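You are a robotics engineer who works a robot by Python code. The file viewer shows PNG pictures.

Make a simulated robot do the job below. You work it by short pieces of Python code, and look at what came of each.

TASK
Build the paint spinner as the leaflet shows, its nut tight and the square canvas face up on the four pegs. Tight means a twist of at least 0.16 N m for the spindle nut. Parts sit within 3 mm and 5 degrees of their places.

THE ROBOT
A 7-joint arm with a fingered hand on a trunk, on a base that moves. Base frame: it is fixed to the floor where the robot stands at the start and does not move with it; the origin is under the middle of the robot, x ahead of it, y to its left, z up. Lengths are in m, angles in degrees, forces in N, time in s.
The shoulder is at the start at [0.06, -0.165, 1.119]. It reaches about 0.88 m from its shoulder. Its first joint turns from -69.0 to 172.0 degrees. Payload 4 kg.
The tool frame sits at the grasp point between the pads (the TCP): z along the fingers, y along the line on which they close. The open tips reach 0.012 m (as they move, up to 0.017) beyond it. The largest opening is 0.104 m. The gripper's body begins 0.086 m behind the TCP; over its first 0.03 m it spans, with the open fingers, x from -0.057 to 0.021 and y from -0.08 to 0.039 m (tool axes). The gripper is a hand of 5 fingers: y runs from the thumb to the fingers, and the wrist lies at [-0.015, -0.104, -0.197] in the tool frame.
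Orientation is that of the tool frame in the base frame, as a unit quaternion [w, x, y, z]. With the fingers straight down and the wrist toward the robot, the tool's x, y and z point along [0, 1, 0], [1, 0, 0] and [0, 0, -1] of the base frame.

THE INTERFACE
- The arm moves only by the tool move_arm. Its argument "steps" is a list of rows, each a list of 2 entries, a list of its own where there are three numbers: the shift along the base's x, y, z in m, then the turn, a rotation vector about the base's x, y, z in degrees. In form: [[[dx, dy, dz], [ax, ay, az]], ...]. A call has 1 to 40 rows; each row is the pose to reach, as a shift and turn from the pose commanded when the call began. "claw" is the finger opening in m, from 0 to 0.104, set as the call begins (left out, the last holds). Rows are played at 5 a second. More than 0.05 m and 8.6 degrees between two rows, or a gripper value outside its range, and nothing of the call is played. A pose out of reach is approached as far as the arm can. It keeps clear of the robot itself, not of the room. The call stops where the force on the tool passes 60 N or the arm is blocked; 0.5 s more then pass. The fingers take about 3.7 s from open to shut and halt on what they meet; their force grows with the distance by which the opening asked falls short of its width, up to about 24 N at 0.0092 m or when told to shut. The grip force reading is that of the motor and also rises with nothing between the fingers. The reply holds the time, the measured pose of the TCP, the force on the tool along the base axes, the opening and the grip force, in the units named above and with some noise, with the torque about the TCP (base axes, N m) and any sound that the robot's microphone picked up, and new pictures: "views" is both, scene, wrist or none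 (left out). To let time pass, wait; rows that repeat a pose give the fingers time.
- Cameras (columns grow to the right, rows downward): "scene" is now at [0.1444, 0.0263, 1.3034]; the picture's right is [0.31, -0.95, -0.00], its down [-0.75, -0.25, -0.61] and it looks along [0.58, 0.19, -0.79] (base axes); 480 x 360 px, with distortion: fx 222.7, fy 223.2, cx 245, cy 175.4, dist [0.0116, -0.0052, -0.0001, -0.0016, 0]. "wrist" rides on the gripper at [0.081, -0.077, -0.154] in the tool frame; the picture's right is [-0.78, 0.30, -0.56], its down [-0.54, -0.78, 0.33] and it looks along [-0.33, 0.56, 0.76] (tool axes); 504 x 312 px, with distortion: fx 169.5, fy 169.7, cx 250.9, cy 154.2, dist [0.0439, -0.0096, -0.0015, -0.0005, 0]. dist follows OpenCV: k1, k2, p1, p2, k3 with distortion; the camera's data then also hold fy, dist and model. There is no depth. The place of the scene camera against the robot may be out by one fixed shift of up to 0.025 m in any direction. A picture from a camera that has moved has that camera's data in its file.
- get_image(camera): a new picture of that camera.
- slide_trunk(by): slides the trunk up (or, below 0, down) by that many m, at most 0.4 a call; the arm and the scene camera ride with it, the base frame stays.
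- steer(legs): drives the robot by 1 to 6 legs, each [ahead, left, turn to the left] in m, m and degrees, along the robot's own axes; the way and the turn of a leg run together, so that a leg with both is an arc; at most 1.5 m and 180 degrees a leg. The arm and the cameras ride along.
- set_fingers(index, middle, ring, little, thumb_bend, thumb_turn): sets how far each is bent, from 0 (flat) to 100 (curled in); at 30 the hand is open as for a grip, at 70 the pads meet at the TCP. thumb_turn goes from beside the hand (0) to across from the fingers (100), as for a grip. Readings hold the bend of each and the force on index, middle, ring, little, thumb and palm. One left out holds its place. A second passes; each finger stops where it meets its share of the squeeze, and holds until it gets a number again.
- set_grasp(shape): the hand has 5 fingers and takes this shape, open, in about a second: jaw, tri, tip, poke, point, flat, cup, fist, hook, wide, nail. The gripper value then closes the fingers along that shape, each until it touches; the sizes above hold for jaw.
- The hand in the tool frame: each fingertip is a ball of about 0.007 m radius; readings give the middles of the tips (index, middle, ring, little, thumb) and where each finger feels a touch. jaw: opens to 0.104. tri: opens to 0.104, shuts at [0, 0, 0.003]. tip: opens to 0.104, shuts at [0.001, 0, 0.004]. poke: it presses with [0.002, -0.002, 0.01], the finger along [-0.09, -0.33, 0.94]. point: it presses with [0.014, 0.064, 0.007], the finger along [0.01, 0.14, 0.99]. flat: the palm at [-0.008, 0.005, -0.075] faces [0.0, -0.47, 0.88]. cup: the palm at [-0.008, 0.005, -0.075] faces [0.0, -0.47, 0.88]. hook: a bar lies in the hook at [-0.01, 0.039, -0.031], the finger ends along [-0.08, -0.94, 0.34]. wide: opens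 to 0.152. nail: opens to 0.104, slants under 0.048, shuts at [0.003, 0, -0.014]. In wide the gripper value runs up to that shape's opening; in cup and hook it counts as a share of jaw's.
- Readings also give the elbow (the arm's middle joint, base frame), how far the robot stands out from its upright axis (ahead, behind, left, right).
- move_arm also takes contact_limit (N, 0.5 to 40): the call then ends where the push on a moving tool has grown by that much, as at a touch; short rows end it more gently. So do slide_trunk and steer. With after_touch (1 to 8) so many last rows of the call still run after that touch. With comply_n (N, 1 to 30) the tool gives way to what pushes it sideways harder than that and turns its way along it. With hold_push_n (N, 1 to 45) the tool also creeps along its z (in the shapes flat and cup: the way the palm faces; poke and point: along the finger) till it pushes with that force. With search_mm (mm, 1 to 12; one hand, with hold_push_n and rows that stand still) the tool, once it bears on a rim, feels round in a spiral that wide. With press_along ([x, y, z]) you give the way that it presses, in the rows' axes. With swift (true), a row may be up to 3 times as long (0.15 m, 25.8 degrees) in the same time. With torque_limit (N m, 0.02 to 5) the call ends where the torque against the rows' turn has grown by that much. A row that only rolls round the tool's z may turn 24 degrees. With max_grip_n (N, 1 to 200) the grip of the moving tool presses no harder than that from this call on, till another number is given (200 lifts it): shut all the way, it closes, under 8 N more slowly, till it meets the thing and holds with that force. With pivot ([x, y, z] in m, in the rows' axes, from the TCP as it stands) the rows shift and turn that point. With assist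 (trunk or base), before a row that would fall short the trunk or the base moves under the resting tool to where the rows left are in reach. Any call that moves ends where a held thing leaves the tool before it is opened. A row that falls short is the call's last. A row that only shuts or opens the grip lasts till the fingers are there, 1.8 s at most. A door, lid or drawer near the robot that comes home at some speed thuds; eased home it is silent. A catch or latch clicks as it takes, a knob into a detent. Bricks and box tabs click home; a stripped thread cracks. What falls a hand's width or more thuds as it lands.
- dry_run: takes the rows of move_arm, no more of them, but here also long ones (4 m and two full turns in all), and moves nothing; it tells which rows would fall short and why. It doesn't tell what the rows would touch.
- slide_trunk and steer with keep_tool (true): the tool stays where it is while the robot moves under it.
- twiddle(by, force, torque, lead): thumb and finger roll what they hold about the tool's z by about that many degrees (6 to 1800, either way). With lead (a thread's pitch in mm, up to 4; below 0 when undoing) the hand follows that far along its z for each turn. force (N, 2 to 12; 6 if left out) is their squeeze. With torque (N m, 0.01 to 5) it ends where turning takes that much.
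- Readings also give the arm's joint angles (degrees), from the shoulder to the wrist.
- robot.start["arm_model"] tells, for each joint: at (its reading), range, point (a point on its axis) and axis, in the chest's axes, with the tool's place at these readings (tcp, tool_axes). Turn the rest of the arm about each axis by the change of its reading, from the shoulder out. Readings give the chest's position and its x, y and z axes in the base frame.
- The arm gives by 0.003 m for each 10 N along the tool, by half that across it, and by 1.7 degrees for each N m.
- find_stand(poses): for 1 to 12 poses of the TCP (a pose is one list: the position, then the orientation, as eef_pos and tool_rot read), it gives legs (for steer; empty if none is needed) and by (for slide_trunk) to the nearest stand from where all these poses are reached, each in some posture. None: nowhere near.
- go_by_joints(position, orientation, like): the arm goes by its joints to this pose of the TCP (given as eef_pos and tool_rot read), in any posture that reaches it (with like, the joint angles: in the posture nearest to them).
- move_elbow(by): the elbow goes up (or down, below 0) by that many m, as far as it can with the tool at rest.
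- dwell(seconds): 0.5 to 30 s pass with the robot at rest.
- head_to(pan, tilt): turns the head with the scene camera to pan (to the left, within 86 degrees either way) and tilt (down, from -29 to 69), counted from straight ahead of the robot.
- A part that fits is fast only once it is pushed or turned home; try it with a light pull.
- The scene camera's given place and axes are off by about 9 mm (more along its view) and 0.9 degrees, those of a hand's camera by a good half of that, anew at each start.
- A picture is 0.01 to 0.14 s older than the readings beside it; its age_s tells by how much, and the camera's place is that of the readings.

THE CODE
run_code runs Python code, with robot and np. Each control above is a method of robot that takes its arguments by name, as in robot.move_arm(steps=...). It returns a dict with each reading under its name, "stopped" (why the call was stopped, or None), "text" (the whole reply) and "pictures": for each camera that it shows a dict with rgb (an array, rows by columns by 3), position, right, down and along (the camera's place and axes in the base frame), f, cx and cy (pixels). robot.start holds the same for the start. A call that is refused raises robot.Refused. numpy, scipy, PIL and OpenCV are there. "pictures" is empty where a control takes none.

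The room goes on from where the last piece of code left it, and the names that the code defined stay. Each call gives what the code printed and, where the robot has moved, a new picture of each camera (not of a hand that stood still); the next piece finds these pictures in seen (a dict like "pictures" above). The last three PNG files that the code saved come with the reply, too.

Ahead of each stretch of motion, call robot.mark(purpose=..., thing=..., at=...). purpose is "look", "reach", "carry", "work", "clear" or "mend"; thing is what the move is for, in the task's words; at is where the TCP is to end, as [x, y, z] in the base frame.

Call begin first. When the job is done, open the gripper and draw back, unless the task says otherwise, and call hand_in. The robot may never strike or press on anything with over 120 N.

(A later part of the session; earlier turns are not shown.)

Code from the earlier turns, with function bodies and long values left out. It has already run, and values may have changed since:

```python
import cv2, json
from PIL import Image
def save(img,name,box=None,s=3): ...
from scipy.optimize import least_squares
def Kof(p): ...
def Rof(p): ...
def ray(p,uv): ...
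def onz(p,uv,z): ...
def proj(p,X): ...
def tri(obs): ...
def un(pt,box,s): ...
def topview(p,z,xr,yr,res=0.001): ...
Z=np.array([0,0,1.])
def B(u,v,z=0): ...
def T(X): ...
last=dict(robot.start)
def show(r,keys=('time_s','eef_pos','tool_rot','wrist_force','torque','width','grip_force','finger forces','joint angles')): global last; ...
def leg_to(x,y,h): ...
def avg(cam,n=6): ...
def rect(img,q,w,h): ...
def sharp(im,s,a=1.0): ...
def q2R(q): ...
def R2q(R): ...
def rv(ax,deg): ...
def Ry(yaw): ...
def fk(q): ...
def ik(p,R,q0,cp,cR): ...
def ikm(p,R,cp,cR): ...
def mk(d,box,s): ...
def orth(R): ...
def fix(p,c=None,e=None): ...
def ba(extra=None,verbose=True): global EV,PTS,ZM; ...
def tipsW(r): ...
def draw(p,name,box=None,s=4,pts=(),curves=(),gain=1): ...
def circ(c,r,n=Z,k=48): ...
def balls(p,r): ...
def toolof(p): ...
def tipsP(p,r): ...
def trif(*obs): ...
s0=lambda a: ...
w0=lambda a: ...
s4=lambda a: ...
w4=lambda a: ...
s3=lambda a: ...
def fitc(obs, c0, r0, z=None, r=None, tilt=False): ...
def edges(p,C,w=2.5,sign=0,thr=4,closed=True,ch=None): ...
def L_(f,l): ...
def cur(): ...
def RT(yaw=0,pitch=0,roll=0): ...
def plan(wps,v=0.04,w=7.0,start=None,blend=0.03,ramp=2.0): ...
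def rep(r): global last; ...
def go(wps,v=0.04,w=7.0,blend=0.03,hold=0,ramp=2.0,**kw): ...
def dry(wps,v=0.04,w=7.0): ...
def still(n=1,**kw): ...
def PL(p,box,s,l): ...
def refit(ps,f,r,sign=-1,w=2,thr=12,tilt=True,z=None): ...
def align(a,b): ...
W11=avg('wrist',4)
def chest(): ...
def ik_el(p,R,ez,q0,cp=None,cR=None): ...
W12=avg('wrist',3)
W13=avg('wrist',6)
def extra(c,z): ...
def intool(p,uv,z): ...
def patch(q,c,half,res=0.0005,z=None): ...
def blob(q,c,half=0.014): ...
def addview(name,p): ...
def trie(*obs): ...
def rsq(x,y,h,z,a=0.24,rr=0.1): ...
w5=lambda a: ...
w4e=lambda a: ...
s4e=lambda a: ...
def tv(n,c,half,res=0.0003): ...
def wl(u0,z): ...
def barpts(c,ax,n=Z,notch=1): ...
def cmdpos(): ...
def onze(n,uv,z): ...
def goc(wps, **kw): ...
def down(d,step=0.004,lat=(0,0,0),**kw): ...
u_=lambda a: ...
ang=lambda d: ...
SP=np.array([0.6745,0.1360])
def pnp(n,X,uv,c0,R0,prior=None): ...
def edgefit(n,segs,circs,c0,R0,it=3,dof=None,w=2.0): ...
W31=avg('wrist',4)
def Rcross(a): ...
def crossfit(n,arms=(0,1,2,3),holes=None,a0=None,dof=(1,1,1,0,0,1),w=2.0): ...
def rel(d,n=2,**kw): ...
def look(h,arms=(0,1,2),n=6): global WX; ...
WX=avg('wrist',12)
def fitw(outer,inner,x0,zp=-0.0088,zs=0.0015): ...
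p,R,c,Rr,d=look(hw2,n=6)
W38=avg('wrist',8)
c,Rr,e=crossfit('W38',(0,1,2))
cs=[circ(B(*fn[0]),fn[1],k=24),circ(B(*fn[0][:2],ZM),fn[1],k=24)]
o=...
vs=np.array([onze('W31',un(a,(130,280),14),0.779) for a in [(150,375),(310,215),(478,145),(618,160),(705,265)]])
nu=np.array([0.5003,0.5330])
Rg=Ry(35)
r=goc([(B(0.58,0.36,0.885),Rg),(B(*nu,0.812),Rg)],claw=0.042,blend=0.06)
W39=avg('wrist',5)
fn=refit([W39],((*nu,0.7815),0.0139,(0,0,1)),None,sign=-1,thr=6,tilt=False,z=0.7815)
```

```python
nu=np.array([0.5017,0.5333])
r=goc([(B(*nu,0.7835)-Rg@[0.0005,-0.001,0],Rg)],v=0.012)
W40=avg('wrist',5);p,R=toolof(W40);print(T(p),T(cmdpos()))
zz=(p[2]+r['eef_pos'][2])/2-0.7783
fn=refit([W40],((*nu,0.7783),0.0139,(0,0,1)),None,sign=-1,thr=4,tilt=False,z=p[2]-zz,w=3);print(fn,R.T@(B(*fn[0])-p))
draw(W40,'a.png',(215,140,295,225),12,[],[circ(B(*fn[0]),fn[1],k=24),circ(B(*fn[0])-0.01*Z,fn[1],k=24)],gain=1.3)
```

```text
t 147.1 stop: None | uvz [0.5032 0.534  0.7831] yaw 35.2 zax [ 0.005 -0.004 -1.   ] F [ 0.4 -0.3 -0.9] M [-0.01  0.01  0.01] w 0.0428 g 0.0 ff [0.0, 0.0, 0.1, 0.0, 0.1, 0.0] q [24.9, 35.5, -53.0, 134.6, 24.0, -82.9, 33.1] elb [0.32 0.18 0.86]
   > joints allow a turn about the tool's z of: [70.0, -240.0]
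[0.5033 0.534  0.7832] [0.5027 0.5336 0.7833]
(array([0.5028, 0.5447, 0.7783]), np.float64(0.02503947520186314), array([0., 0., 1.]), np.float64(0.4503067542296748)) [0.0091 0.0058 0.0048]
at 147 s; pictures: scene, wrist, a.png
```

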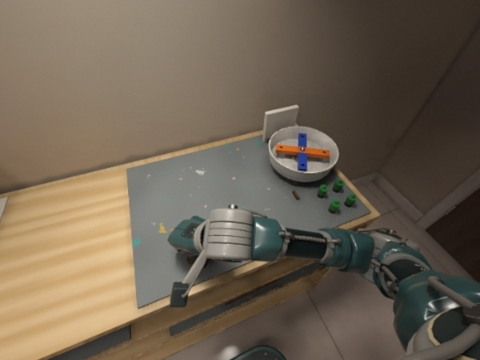

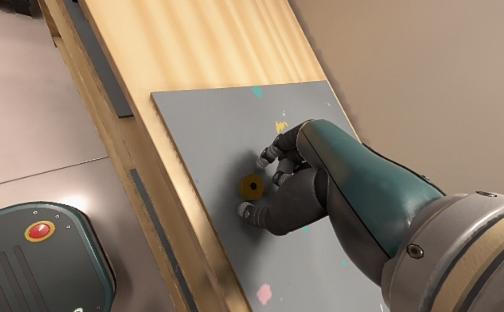

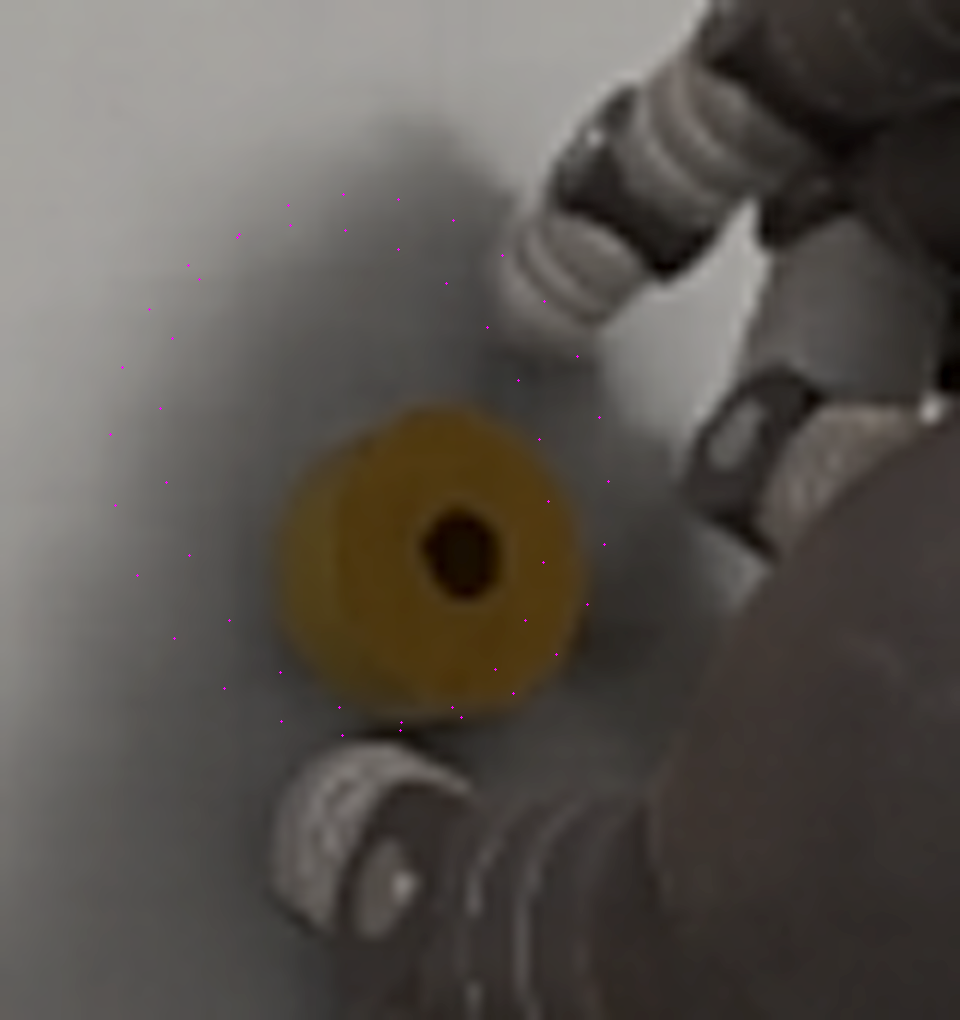

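```python
hn=intool(W40,un((462,555),(215,140),12),zz);print(hn)
print(trie(('W40',un((462,555),(215,140),12)),('W39',un((410,534),(205,140),11)),*o))
lat=R@np.array([hn[0]-0.0005,hn[1]+0.001,0]);assert np.linalg.norm(lat)<0.003
r=rep(robot.move_arm(steps=[[(lat-0.002*Z).tolist(),[0,0,0]],[(lat-0.0032*Z).tolist(),[0,0,0]]]))
W41=avg('wrist',4);p,R=toolof(W41);print(T(p))
def darkc(p,uv,rad=6):
    g=p['rgb'].astype(float)[...,0];y,x=np.mgrid[:g.shape[0],:g.shape[1]]
    for _ in range(3):
        m=(x-uv[0])**2+(y-uv[1])**2<rad**2;hi_=np.percentile(g[m],80);lo_=g[m].min();w=np.clip((hi_-g)/(hi_-lo_)-0.25,0,0.5)*m;uv=np.array([(w*x).sum(),(w*y).sum()])/w.sum()
    return uv
uv=darkc(W41,proj(fix(W41),p+R@[0.0005,-0.001,0.002])[0]);print(uv,intool(W41,uv,(p[2]+r['eef_pos'][2])/2-0.7783))
```

```text
[-0.0009 -0.0003  0.0048]
(array([0.5004, 0.5338, 0.783 ]), [array([ 0.1, -0.1]), array([0.3, 0.5]), array([-0.2,  0.9]), array([-0.2, -0.6]), array([ 0. , -0.1]), array([-0.2,  0. ])])
t 147.9 stop: None | uvz [0.504  0.5334 0.7813] yaw 35.2 zax [ 0.005 -0.004 -1.   ] F [0.3 1.4 1.1] M [ 0.    0.03 -0.02] w 0.0424 g 0.1 ff [0.0, 0.1, 0.1, 0.1, 1.1, 0.0] q [24.7, 35.8, -52.9, 134.3, 24.0, -82.3, 33.0] elb [0.32 0.18 0.86]
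   > touch: [-, -, -, -, [0.0042, -0.0332, 0.0117]]
   > joints allow a turn about the tool's z of: [50.0, -240.0]
[0.5037 0.5325 0.7795]
[252.9847 184.6292] [ 0.0011 -0.0005  0.0021]
at 148 s; pictures: scene, wrist
```

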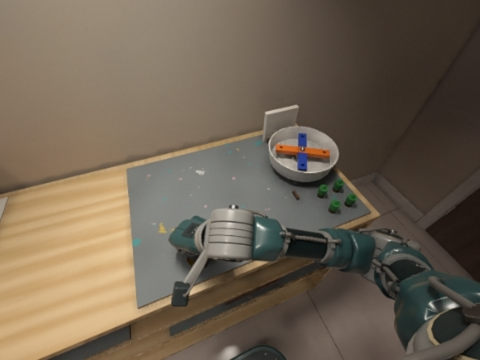

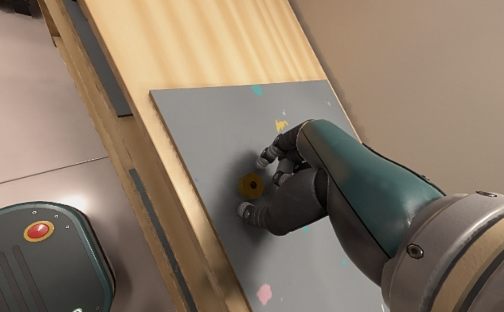

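```python
from scipy.spatial import ConvexHull
def outline(p,box,ch,frac=0.5,s=8):
    g=(p['rgb'].astype('f4')@np.array(ch,'f4'))[box[1]:box[3],box[0]:box[2]];g=cv2.resize(g,None,fx=s,fy=s,interpolation=cv2.INTER_CUBIC)
    lo_=np.median(g[0]);hi_=np.percentile(g,97);m=(g>lo_+frac*(hi_-lo_)).astype('uint8')
    cs,_=cv2.findContours(m,cv2.RETR_EXTERNAL,cv2.CHAIN_APPROX_NONE);cc=max(cs,key=len)[::6,0,:]
    return (cc+.5)/s-.5+box[:2]
def hulld(uv,pts):
    e=ConvexHull(uv).equations;return (pts@e[:,:2].T+e[:,2]).max(1)
def cylfit(P,pts,x0,zb):
    q=fix(P);t,R=toolof(P)
    def f(x):
        c=t+R@[x[0],x[1],zb];return hulld(proj(q,np.r_[circ(c,x[2]),circ(c+x[3]*Z,x[2])]),pts)
    s=least_squares(f,x0,x_scale=0.001,loss='soft_l1',f_scale=0.3);return s.x,np.sqrt(np.mean(s.fun**2))
pts=outline(W41,(232,166,272,204),(1,0,-1),0.45);x,e=cylfit(W41,pts,[0.001,-0.001,0.0138,0.012],0.0115);print(x*1e3,e)
print(intool(W41,uv,0.0115-x[3]))
```

```text
[ 1.5268 -0.7719 13.6173 10.9496] 0.3809988639941713
[ 0.002  -0.0013  0.0006]
at 148 s; pictures: none, as the robot has not moved
```

```python
r=rep(robot.move_arm(steps=[[(R@[0.0006,0,-0.0003]).tolist(),[0,0,0]]]*3,claw=0.0,max_grip_n=12));print(r['fingertips'])
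if r['grip_force']<8: r=still(1,claw=0.0)
W42=avg('wrist',4);p,R=toolof(W42)
robot.mark(purpose='carry',thing='spindle nut',at=B(*SP,0.858).tolist())
r=goc([(p+0.04*Z,None)],v=0.015);print(r['fingertips'])
W43=avg('wrist',6);p,R=toolof(W43)
draw(W42,'a.png',(215,140,295,225),12,gain=1.3);draw(W43,'b.png',(215,140,295,225),12,[],[circ(p+R@[0.001,-0.001,0.0005],0.0137,k=24),circ(p+R@[0.001,-0.001,0.0115],0.0137,k=24)],gain=1.3)
```

```text
t 150.2 stop: None | uvz [0.5055 0.5324 0.7812] yaw 34.9 zax [ 0.004  0.001 -1.   ] F [ 0.7 -0.1  0.3] M [-0.02 -0.02 -0.01] w 0.0222 g 5.2 ff [5.3, 0.0, 0.2, 0.1, 4.7, 0.0] q [24.6, 35.6, -52.9, 134.4, 23.7, -82.5, 33.3] elb [0.32 0.18 0.86]
   > mean force: [0.55, -0.03, 0.68]
   > touch: [[0.0023, 0.0126, 0.0041], -, -, -, [0.0011, -0.014, 0.0031]]
   > joints allow a turn about the tool's z of: [50.0, -240.0]
[[0.0002, 0.0179, 0.0036], [-0.0078, -0.0022, -0.0557], [-0.0248, -0.0072, -0.0627], [-0.037, -0.0072, -0.0687], [-0.0002, -0.0185, 0.0031]]
t 150.5 stop: None | uvz [0.5055 0.5323 0.7812] yaw 34.9 zax [ 0.004  0.001 -1.   ] F [-0.3  0.3  0.6] M [-0.01  0.03 -0.01] w 0.0223 g 5.4 ff [5.2, 0.0, 0.1, 0.0, 4.8, 0.0] q [24.5, 35.6, -52.9, 134.4, 23.6, -82.4, 33.3] elb [0.32 0.18 0.86]
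   > mean force: [-0.03, 0.11, 0.62]
   > touch: [[0.0024, 0.013, 0.0049], -, -, -, [0.002, -0.0141, 0.0031]]
   > joints allow a turn about the tool's z of: [50.0, -240.0]
t 151.8 stop: None | uvz [0.5048 0.534  0.8209] yaw 34.9 zax [ 0.005  0.002 -1.   ] F [-1.2  0.2 -0.4] M [-0.03  0.02  0.01] w 0.0223 g 5.7 ff [4.5, 0.0, 0.0, 0.0, 4.5, 0.0] q [29.1, 33.9, -50.4, 137.6, 28.5, -89.6, 34.3] elb [0.34 0.19 0.87]
   > touch: [[0.002, 0.0124, 0.0035], -, -, -, [0.0022, -0.0124, 0.0025]]
   > joints allow a turn about the tool's z of: [30.0, -240.0]
[[0.0002, 0.0179, 0.0036], [-0.0082, -0.0014, -0.057], [-0.0254, -0.005, -0.0652], [-0.0365, -0.0058, -0.07], [-0.0002, -0.0185, 0.0031]]
at 152 s; pictures: scene, wrist, a.png, b.png
```

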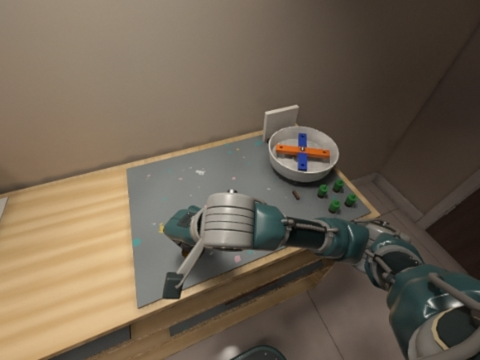

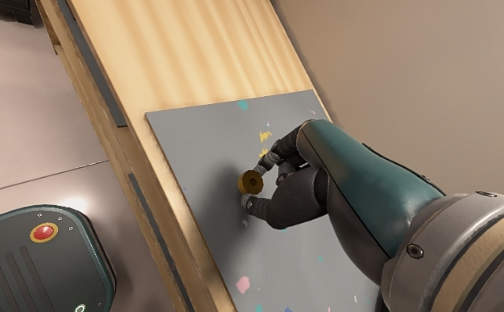

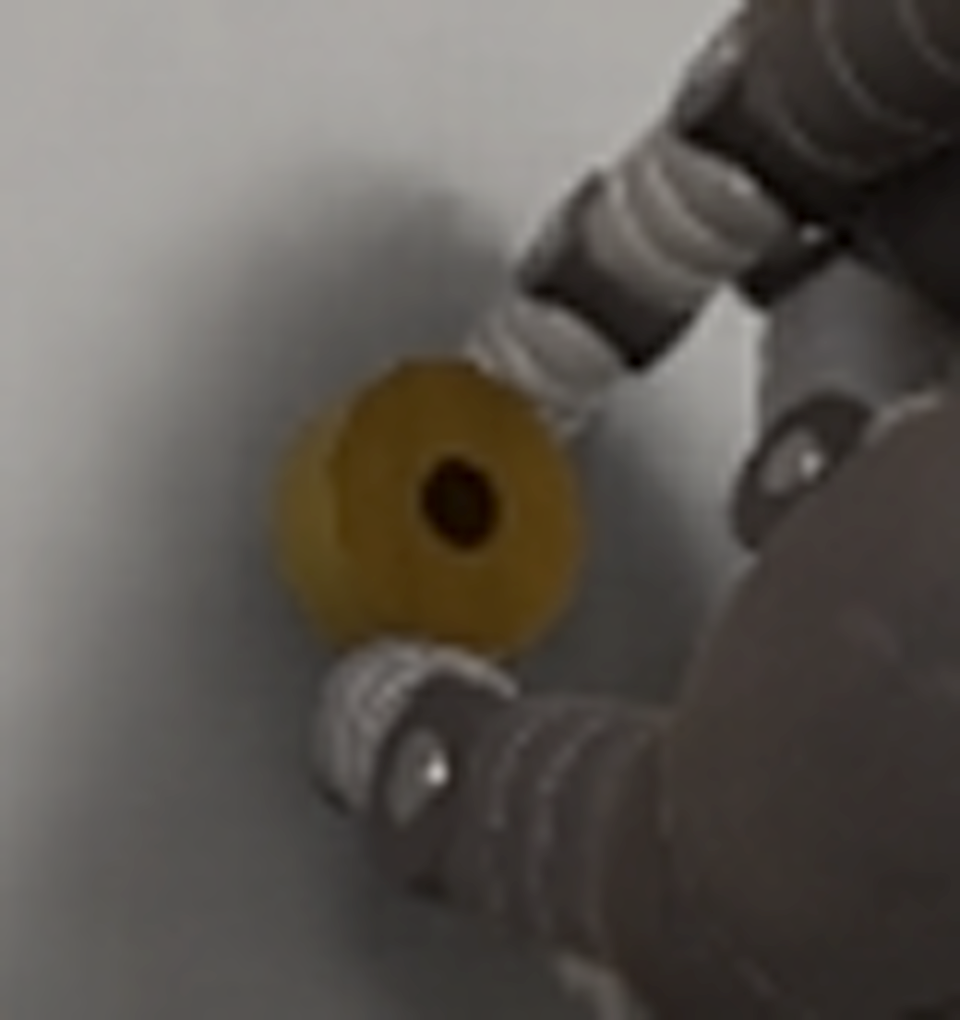

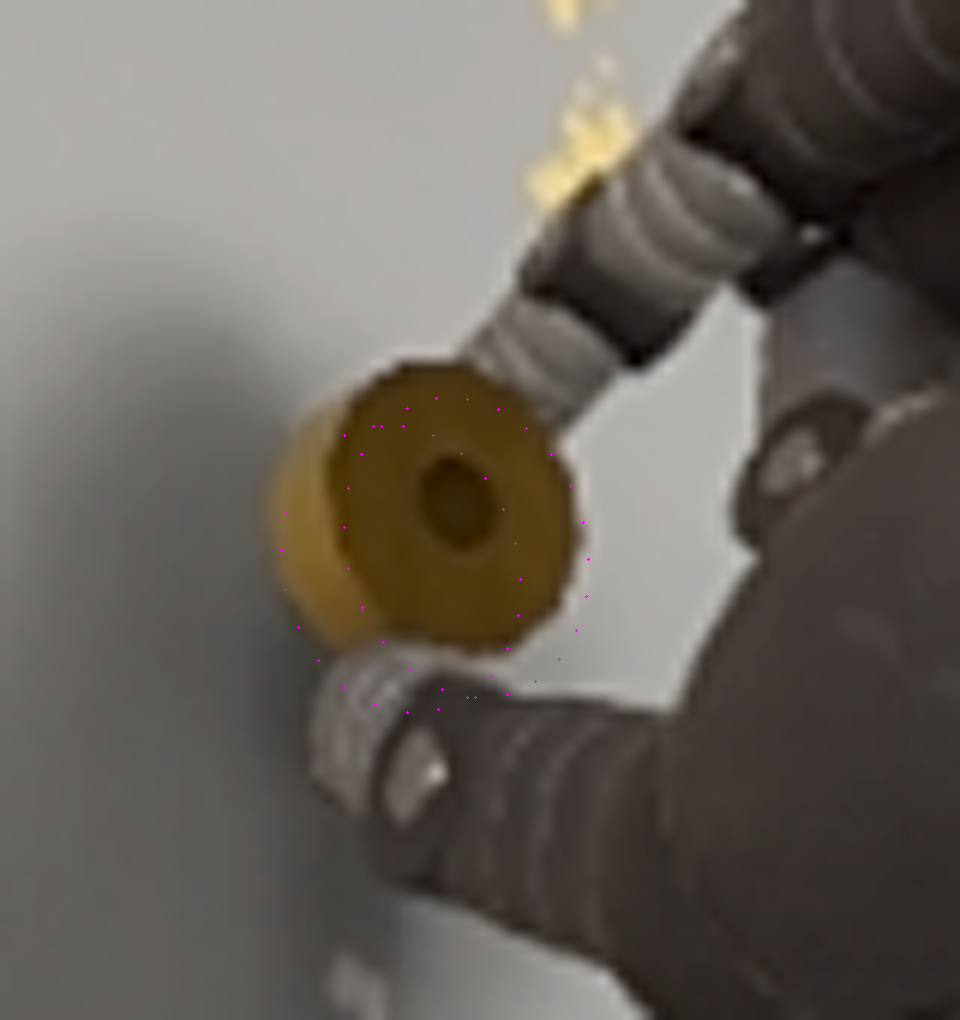

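```python
def nutfit(P,box=(230,162,272,204),x0=(0.004,0,0.0005,0,0),zs=0.0007,thumb=True,verbose=True,frac=0.4):
    q=fix(P);t,R=toolof(P);pts=outline(P,box,(1,0,-1),frac)
    th=proj(q,t+R@np.array(last['fingertips'][4]))[0];pts=pts[np.linalg.norm(pts-th-[2,0],axis=1)>12]
    uv=darkc(P,proj(q,t+R@np.array(x0[:3]))[0],5.5)
    def f(x):
        c=t+R@x[:3];n=R@np.array([x[3],x[4],-1]);n/=np.linalg.norm(n)
        return np.r_[hulld(proj(q,np.r_[circ(c,0.0136,n),circ(c-0.011*n,0.0136,n)]),pts)/0.5,(proj(q,c)[0]-uv)/0.15,(x[2]-x0[2])/zs*3]
    s=least_squares(f,x0,x_scale=[.001]*3+[.1]*2,loss='soft_l1');x=s.x
    if verbose: print('nut top in tool',x[:3]*1e3,'tilt',np.degrees(np.arctan(x[3:])),np.sqrt(np.mean(s.fun**2)),uv)
    return x
x=nutfit(W43);x=nutfit(W42);nutfit(W41,x0=(0.002,-0.001,0.0005,0,0))
hn=intool(W43,un((457,503),(215,140),12),0.0007);print(hn)
Rg=Ry(35);pg=B(*SP,0.8475+0.011+0.012)-Rg@hn
p,R=cur()
r=goc([(p+B(0.02,-0.04,0.06),R),(B(0.65,0.24,0.895),Rg),(pg+0.015*Z,Rg),(pg,Rg)],blend=0.03,v=0.03)
p,R,c,Rr,d=look(hn);W44=WX
draw(WX,'a.png',(215,140,295,225),12,[c,c+0.0143*Z,p+R@hn],[circ(p+R@hn,0.0137,k=24),circ(p+R@hn-0.011*Z,0.0137,k=24)],gain=1.3)
```

```text
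nut top in tool [3.6922 1.3583 0.5191] tilt [ 1.1603 -0.2881] 0.4888998323931563 [252.5789 181.3976]
nut top in tool [3.536  1.8664 0.4242] tilt [ 4.7309 -1.2732] 0.3038316072218589 [252.8048 181.5041]
nut top in tool [ 2.1681 -1.1485  0.4161] tilt [ 4.9792 -1.3516] 0.3957268632556338 [252.9795 184.6388]
[0.0036 0.0019 0.0007]
t 156.5 stop: None | uvz [0.675  0.1314 0.8685] yaw 35.0 zax [-0.001 -0.004 -1.   ] F [-0.1  0.8 -0.2] M [-0.01 -0.02  0.  ] w 0.0211 g 5.2 ff [4.7, 0.0, 0.0, 0.0, 4.6, 0.0] q [31.7, 63.4, -16.4, 84.8, 84.4, -73.2, -32.8] elb [0.29 0.07 1.  ]
   > touch: [[0.0023, 0.0117, 0.0041], -, -, -, [0.0028, -0.0129, 0.0035]]
   > joints allow a turn about the tool's z of: [200.0, -130.0]
rel mm [ 0.5262 -0.9649 34.761 ] cross [0.6749 0.1364 0.8343] 57.7 0.36 cmd-act [-0.545   0.4114  1.0077]
at 157 s; pictures: scene, wrist, a.png
```

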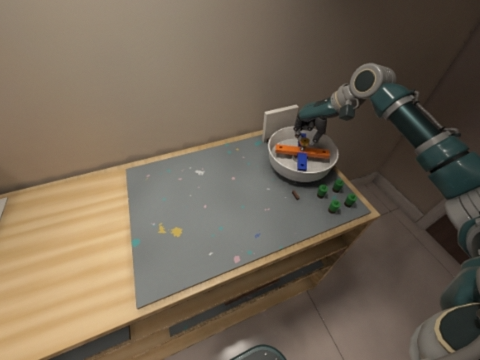

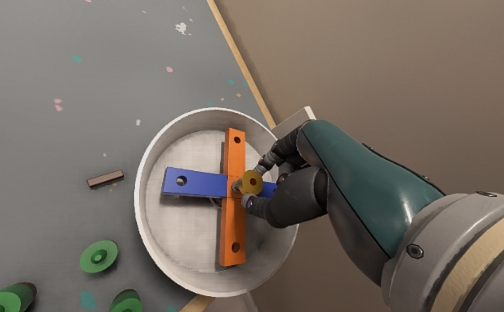

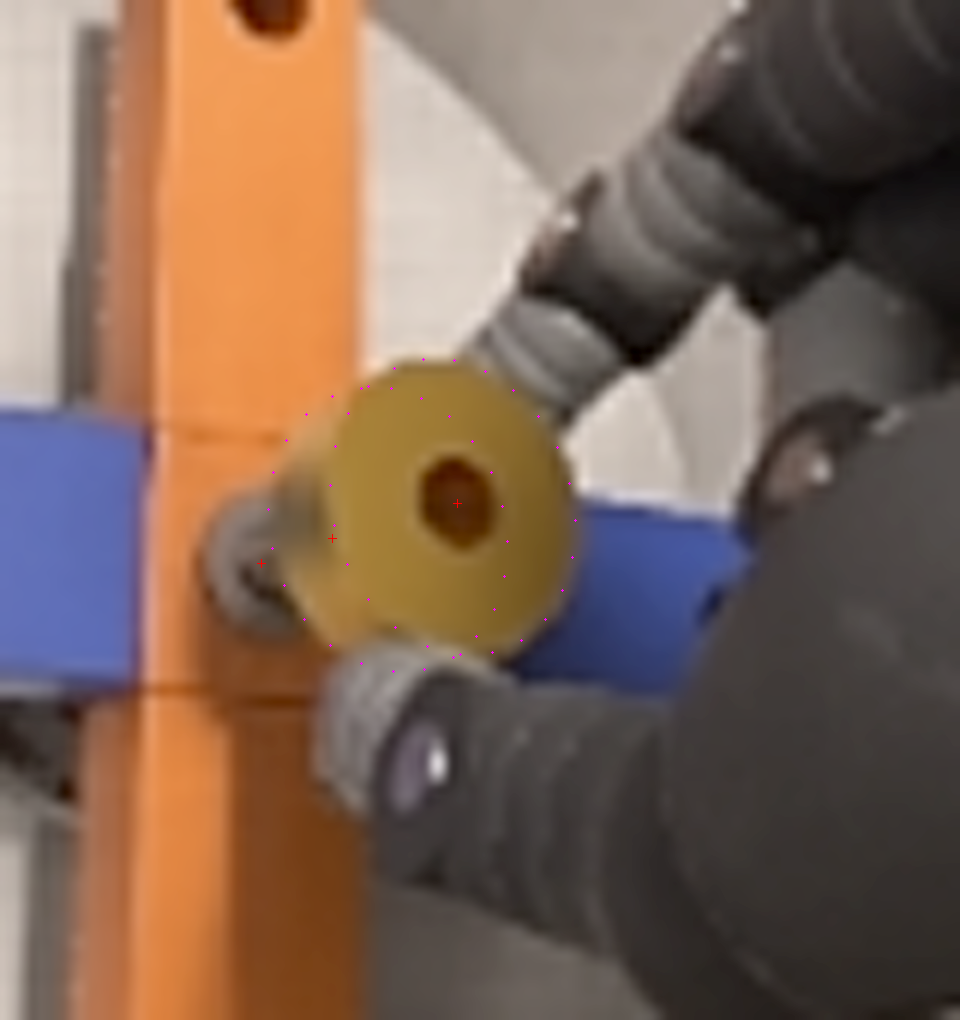

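```python
r=rel((-0.3,0.6,-8),3)
p,R,c,Rr,d=look(hn)
```

```text
t 157.5 stop: None | uvz [0.6745 0.1322 0.8619] yaw 35.0 zax [-0.001 -0.004 -1.   ] F [-0.2  0.  -0.4] M [0.02 0.02 0.06] w 0.0215 g 5.3 ff [4.5, 0.0, 0.1, 0.0, 4.4, 0.0] q [30.9, 63.2, -16.4, 84.8, 84.3, -72.4, -33.1] elb [0.28 0.07 0.99]
   > touch: [[0.0022, 0.0122, 0.0039], -, -, -, [0.0019, -0.0126, 0.0022]]
   > joints allow a turn about the tool's z of: [200.0, -130.0]
rel mm [ 0.4658 -0.0638 27.9536] cross [0.6748 0.1365 0.8324] 57.7 0.36 cmd-act [-0.9622 -0.054   1.6668]
at 158 s; pictures: scene, wrist
```

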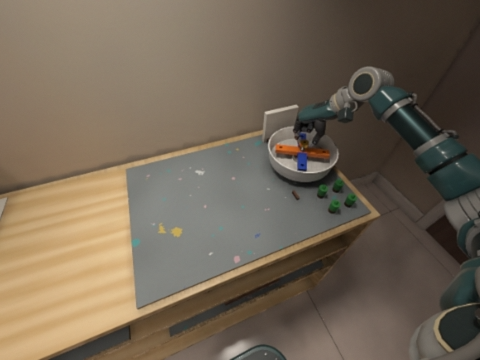

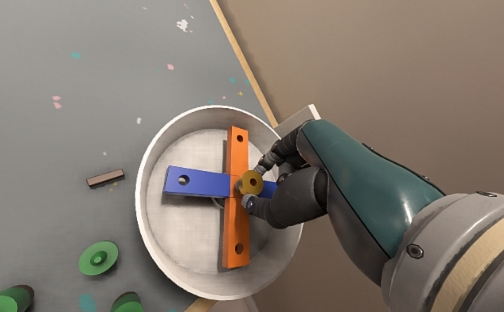

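```python
r=down(0.010,step=0.001,lat=B(-0.0003,-0.0002),contact_limit=2)
p,R,c,Rr,d=look(hn);W45=WX
draw(WX,'a.png',(215,140,295,225),12,[c,c+0.0143*Z,p+R@hn],[circ(p+R@hn,0.0137,k=24),circ(p+R@hn-0.011*Z,0.0137,k=24)],gain=1.3)
```

```text
t 159.2 stop: stopped in row 6: the force on the tool changed by as much as was asked; the commanded pose now lies on the row's line, as far along as the tool got | uvz [0.6769 0.1323 0.8608] yaw 35.0 zax [ 0.001 -0.003 -1.   ] F [-0.2 -0.5  0. ] M [ 0.    0.   -0.02] w 0.0213 g 6.4 ff [5.3, 0.0, 0.0, 0.1, 5.2, 0.0] q [30.7, 63.1, -16.4, 84.8, 84.2, -72.2, -33.1] elb [0.28 0.07 0.99]
   > touch: [[0.003, 0.0119, 0.0042], -, -, -, [0.0012, -0.0133, 0.0027]]
   > joints allow a turn about the tool's z of: [200.0, -130.0]
   > stopped in row 6: the force on the tool changed by as much as was asked; the commanded pose now lies on the row's line, as far along as the tool got
rel mm [ 0.2193  0.1837 26.5526] cross [0.6745 0.1368 0.8334] 57.7 0.36 cmd-act [-0.4127 -0.5981 -0.7448]
at 159 s; pictures: scene, wrist, a.png
```

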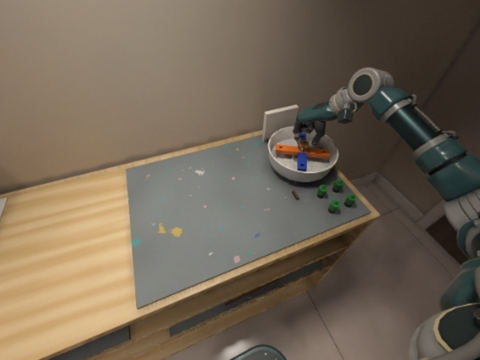

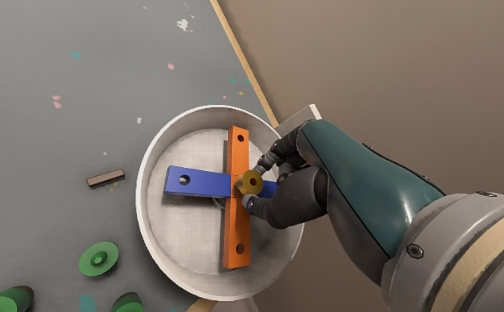

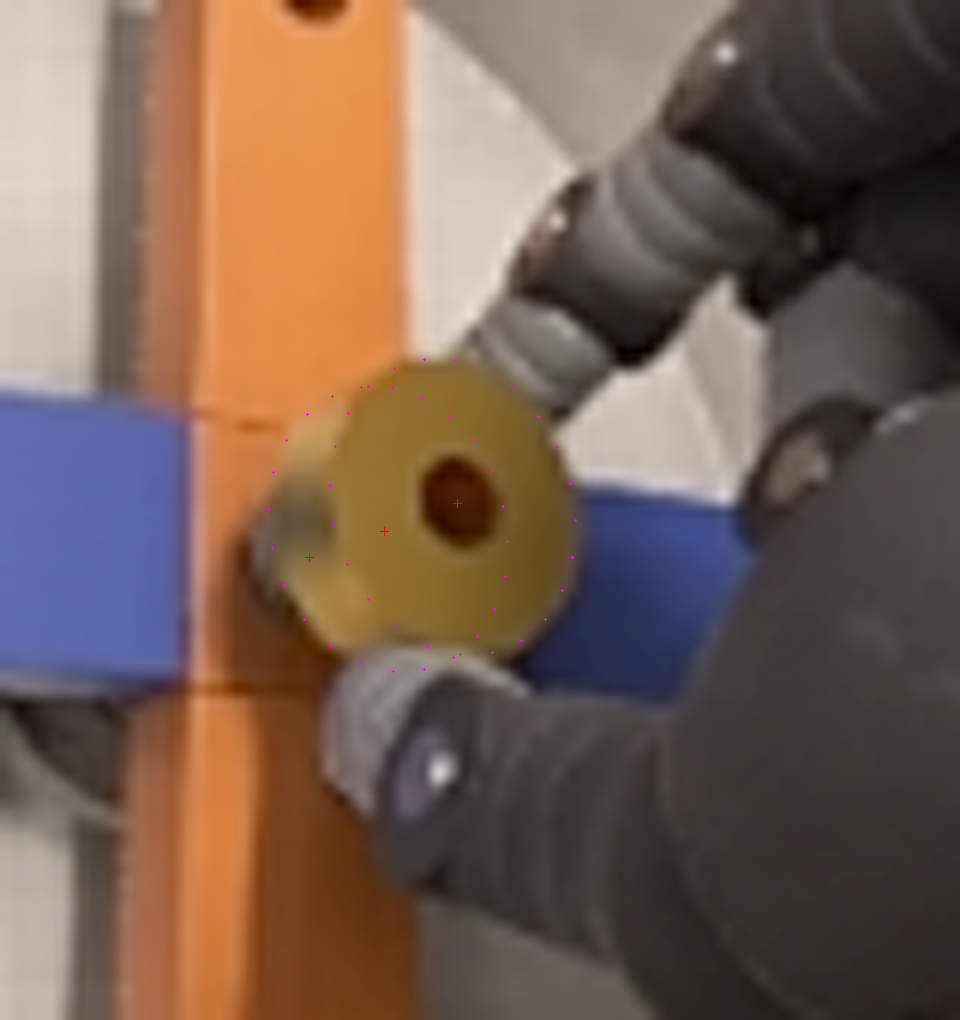

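```python
robot.mark(purpose='work',thing='spindle nut',at=(p-0.012*Z).tolist())
piv=R@(hn+[0.0003,-0.0003,0.011])
rows=[[[0,0,0],[0,0,0]]]+[[[0,0,0],[0,0,-a]] for a in (2,5,9,14,19,24,29,33,36,37)]
r=rep(robot.move_arm(steps=rows,pivot=piv.tolist(),hold_push_n=1.5,torque_limit=0.2))
p,R,c,Rr,d=look(hn,arms=(0,1,3));W46=WX
draw(WX,'a.png',(215,140,295,225),12,[c,c+0.0263*Z],[circ(p+R@hn,0.0137,k=24),circ(p+R@hn-0.011*Z,0.0137,k=24)],gain=1.3)
```

```text
t 161.7 stop: None | uvz [0.6712 0.1326 0.8605] yaw -1.7 zax [-0.004 -0.002 -1.   ] F [-0.8  0.3  2.6] M [0.01 0.01 0.04] w 0.0204 g 5.3 ff [4.3, 0.0, 0.1, 0.1, 4.8, 0.1] q [23.1, 66.7, -15.6, 99.7, 58.8, -66.9, 18.2] elb [0.26 0.06 1.  ]
   > touch: [[0.0025, 0.012, 0.0037], -, -, -, [0.001, -0.0123, 0.0031]]
   > joints allow a turn about the tool's z of: [160.0, -170.0]
rel mm [-0.7496  1.0366 26.5939] cross [0.6743 0.1358 0.8324] 56.9 0.55 cmd-act [ 0.5935 -0.4814  0.6139]
at 162 s; pictures: scene, wrist, a.png
```

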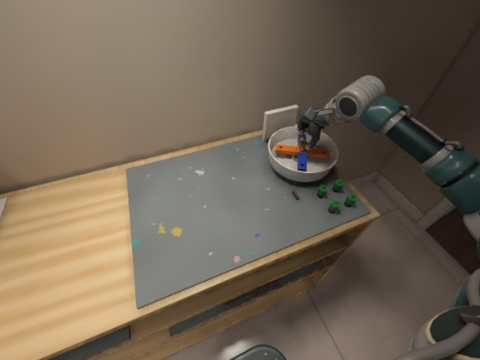

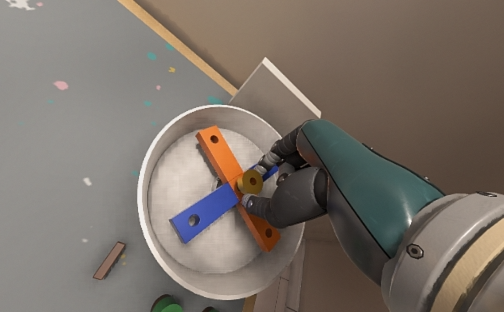

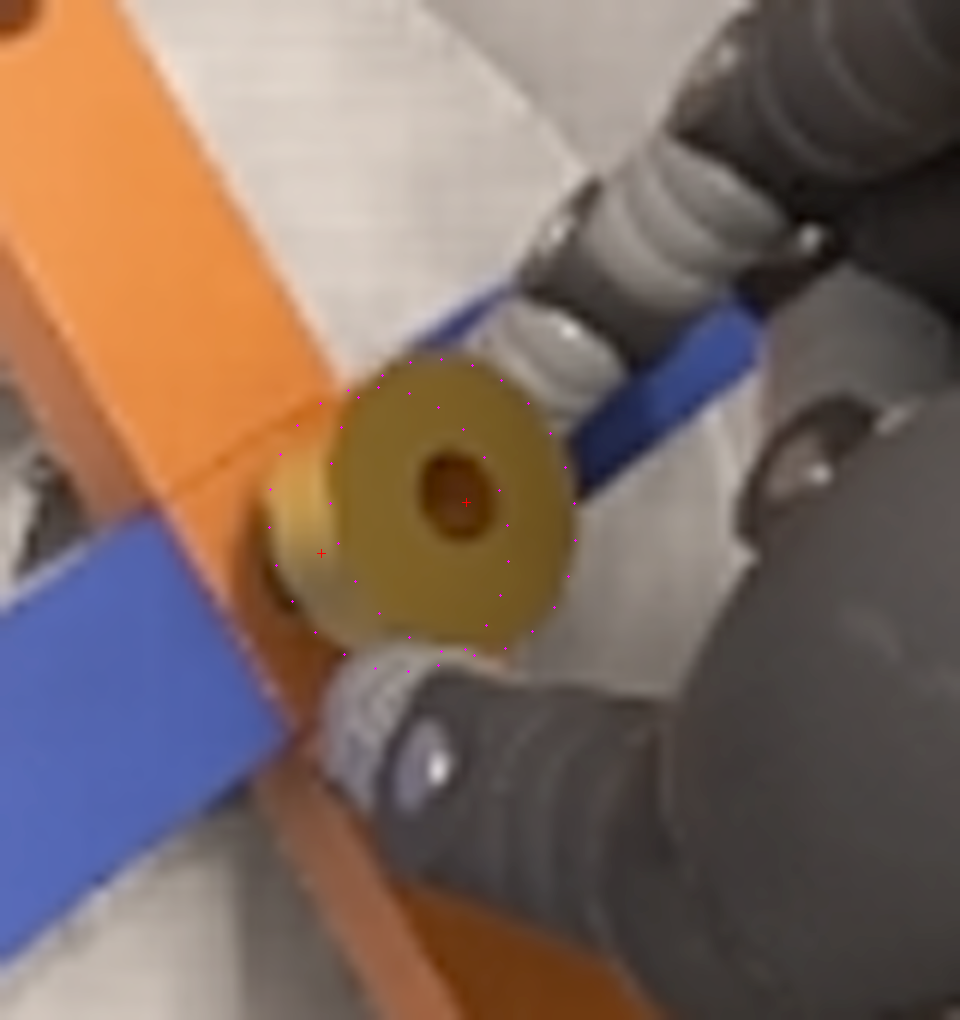

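```python
for n in ('W45','W46'):
  t,Rt=toolof(globals()[n])
  for arms,holes in (((0,1,2),None),((0,1),(0,1,2)),((0,1),None)):
    c,Rr,e=crossfit(n,arms,holes);print(n,arms,T(t+Rt@hn-c)*1e3,T(c),ang(T(Rr[:,0])),e)
  f=refit([globals()[n]],((0.675,0.1355,0.8445),0.1055,(0,0,1)),None,sign=-1,thr=10,tilt=False,z=0.8445);print(f,T(t+Rt@hn)-f[0])
c,Rr,e=crossfit('W46',(0,1,2))
draw(W46,'a.png',(150,110,300,280),6,[c],barpts(c,Rr[:,0],notch=-1)+barpts(c,Rr[:,1],notch=-1))
```

```text
W45 (0, 1, 2) [ 0.2193  0.1837 26.5526] [0.6745 0.1368 0.8334] 57.71523029979827 0.3631649449554769
W45 (0, 1) [ 0.114   0.1255 26.7576] [0.6746 0.1369 0.8332] 57.71935931425442 0.3302418540654844
W45 (0, 1) [-0.1428  0.0455 27.1745] [0.6749 0.1369 0.8328] 57.75977910455202 0.2873216347086953
(array([0.6742, 0.1374, 0.8445]), np.float64(0.10478150340651902), array([0., 0., 1.]), np.float64(0.5171904830815179)) [ 0.0006 -0.0004  0.0155]
W46 (0, 1, 2) [-0.8725  0.8862 26.5359] [0.6744 0.136  0.8324] 57.07759420456343 0.40458406393725127
W46 (0, 1) [-0.8717  0.8988 26.5781] [0.6744 0.136  0.8324] 57.058975276850376 0.36826931561133175
W46 (0, 1) [-0.9572  0.8861 26.6255] [0.6745 0.136  0.8323] 57.12037775650322 0.3602076405676825
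(array([0.6738, 0.1374, 0.8445]), np.float64(0.10422289339393374), array([0., 0., 1.]), np.float64(0.29013274308038367)) [-0.0002 -0.0005  0.0144]
at 162 s; pictures: a.png
```

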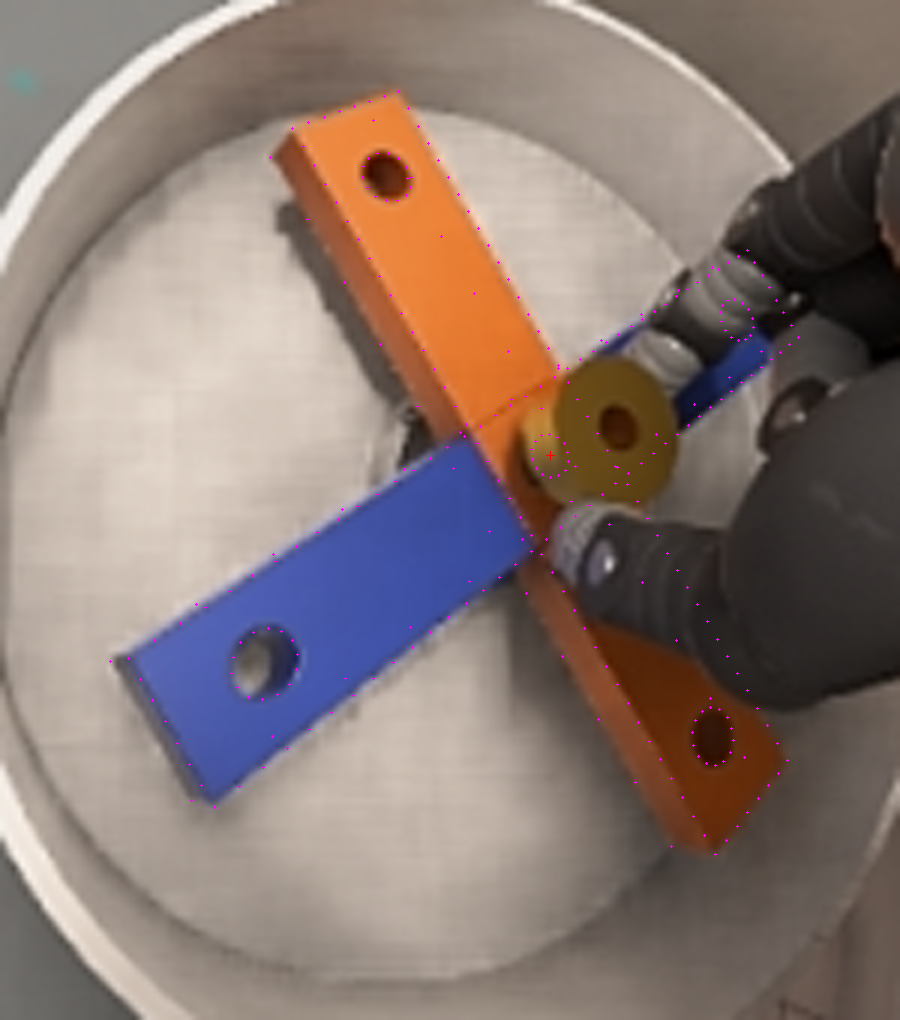

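```python
lat=B(0.0011,-0.0011)
r=rep(robot.move_arm(steps=[[(lat*k).tolist(),[0,0,0]] for k in (.35,.7,1,1,1)],hold_push_n=1.5))
p,R,c,Rr,d=look(hn);W47=WX
draw(WX,'a.png',(215,140,295,225),12,[c,c+0.0263*Z],[circ(p+R@hn,0.0137,k=24),circ(p+R@hn-0.011*Z,0.0137,k=24)],gain=1.3)
```

```text
t 162.8 stop: None | uvz [0.6732 0.1315 0.8594] yaw -1.7 zax [-0.001 -0.002 -1.   ] F [-0.3 -0.4  1.8] M [-0.   -0.03  0.01] w 0.0204 g 5.3 ff [4.9, 0.0, 0.0, 0.0, 4.3, 0.1] q [23.3, 66.5, -15.7, 99.5, 58.8, -66.9, 17.9] elb [0.26 0.06 1.  ]
   > mean force: [-0.19, -0.56, 0.96]
   > touch: [[0.0008, 0.0115, 0.004], -, -, -, [0.0025, -0.0129, 0.0031]]
   > joints allow a turn about the tool's z of: [80.0, -170.0]
rel mm [ 0.2091  0.2264 26.2586] cross [0.6746 0.1357 0.8336] 57.7 0.42 cmd-act [ 0.1904 -1.0177 -0.2889]
at 163 s; pictures: scene, wrist, a.png
```

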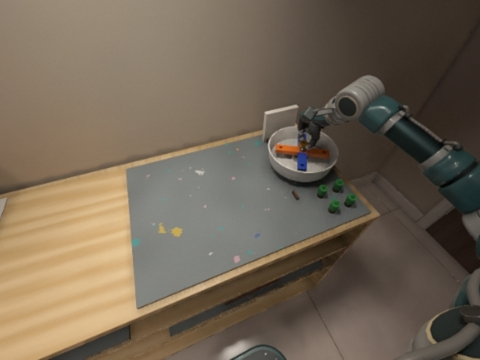

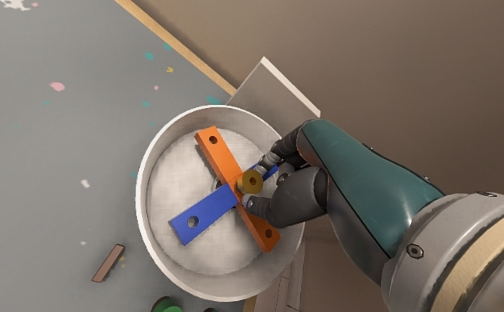

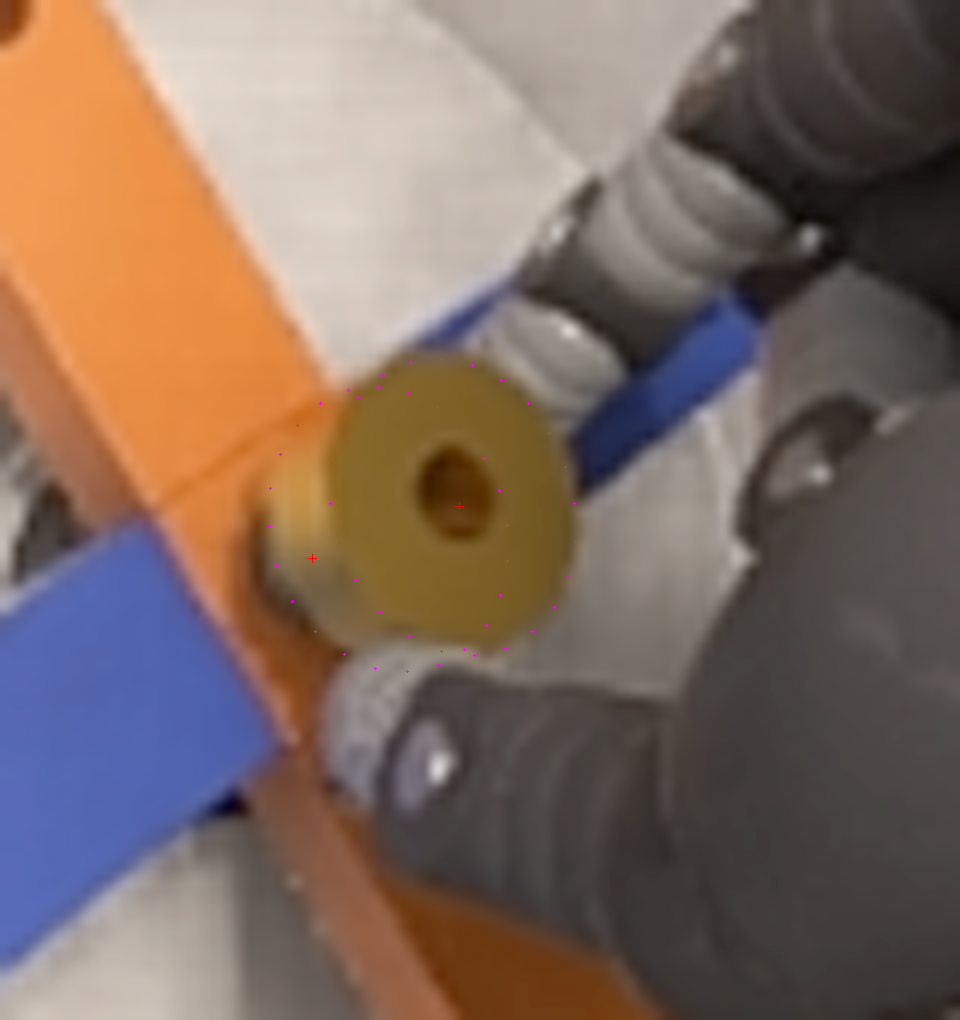

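```python
p,R,c,Rr,d=look(hn,n=14);W47=WX
def nutdraw(P,name,c,h=0.0125): draw(P,name,(228,160,272,204),22,[c+(0.0143+h)*Z],[circ(c+0.0143*Z,0.0137,k=36),circ(c+(0.0143+h)*Z,0.0137,k=36),circ(c+(0.0143+h)*Z,0.0042,k=14)],gain=1.2)
nutdraw(W47,'a.png',c);nutdraw(W45,'b.png',crossfit('W45',(0,1,2))[0])
draw(W43,'c.png',(228,160,272,204),22,gain=1.2)
```

```text
rel mm [ 0.2128  0.2259 26.2495] cross [0.6746 0.1357 0.8336] 57.7 0.42 cmd-act [ 0.1904 -1.0177 -0.2889]
at 163 s; pictures: scene, wrist, a.png, b.png, c.png
```

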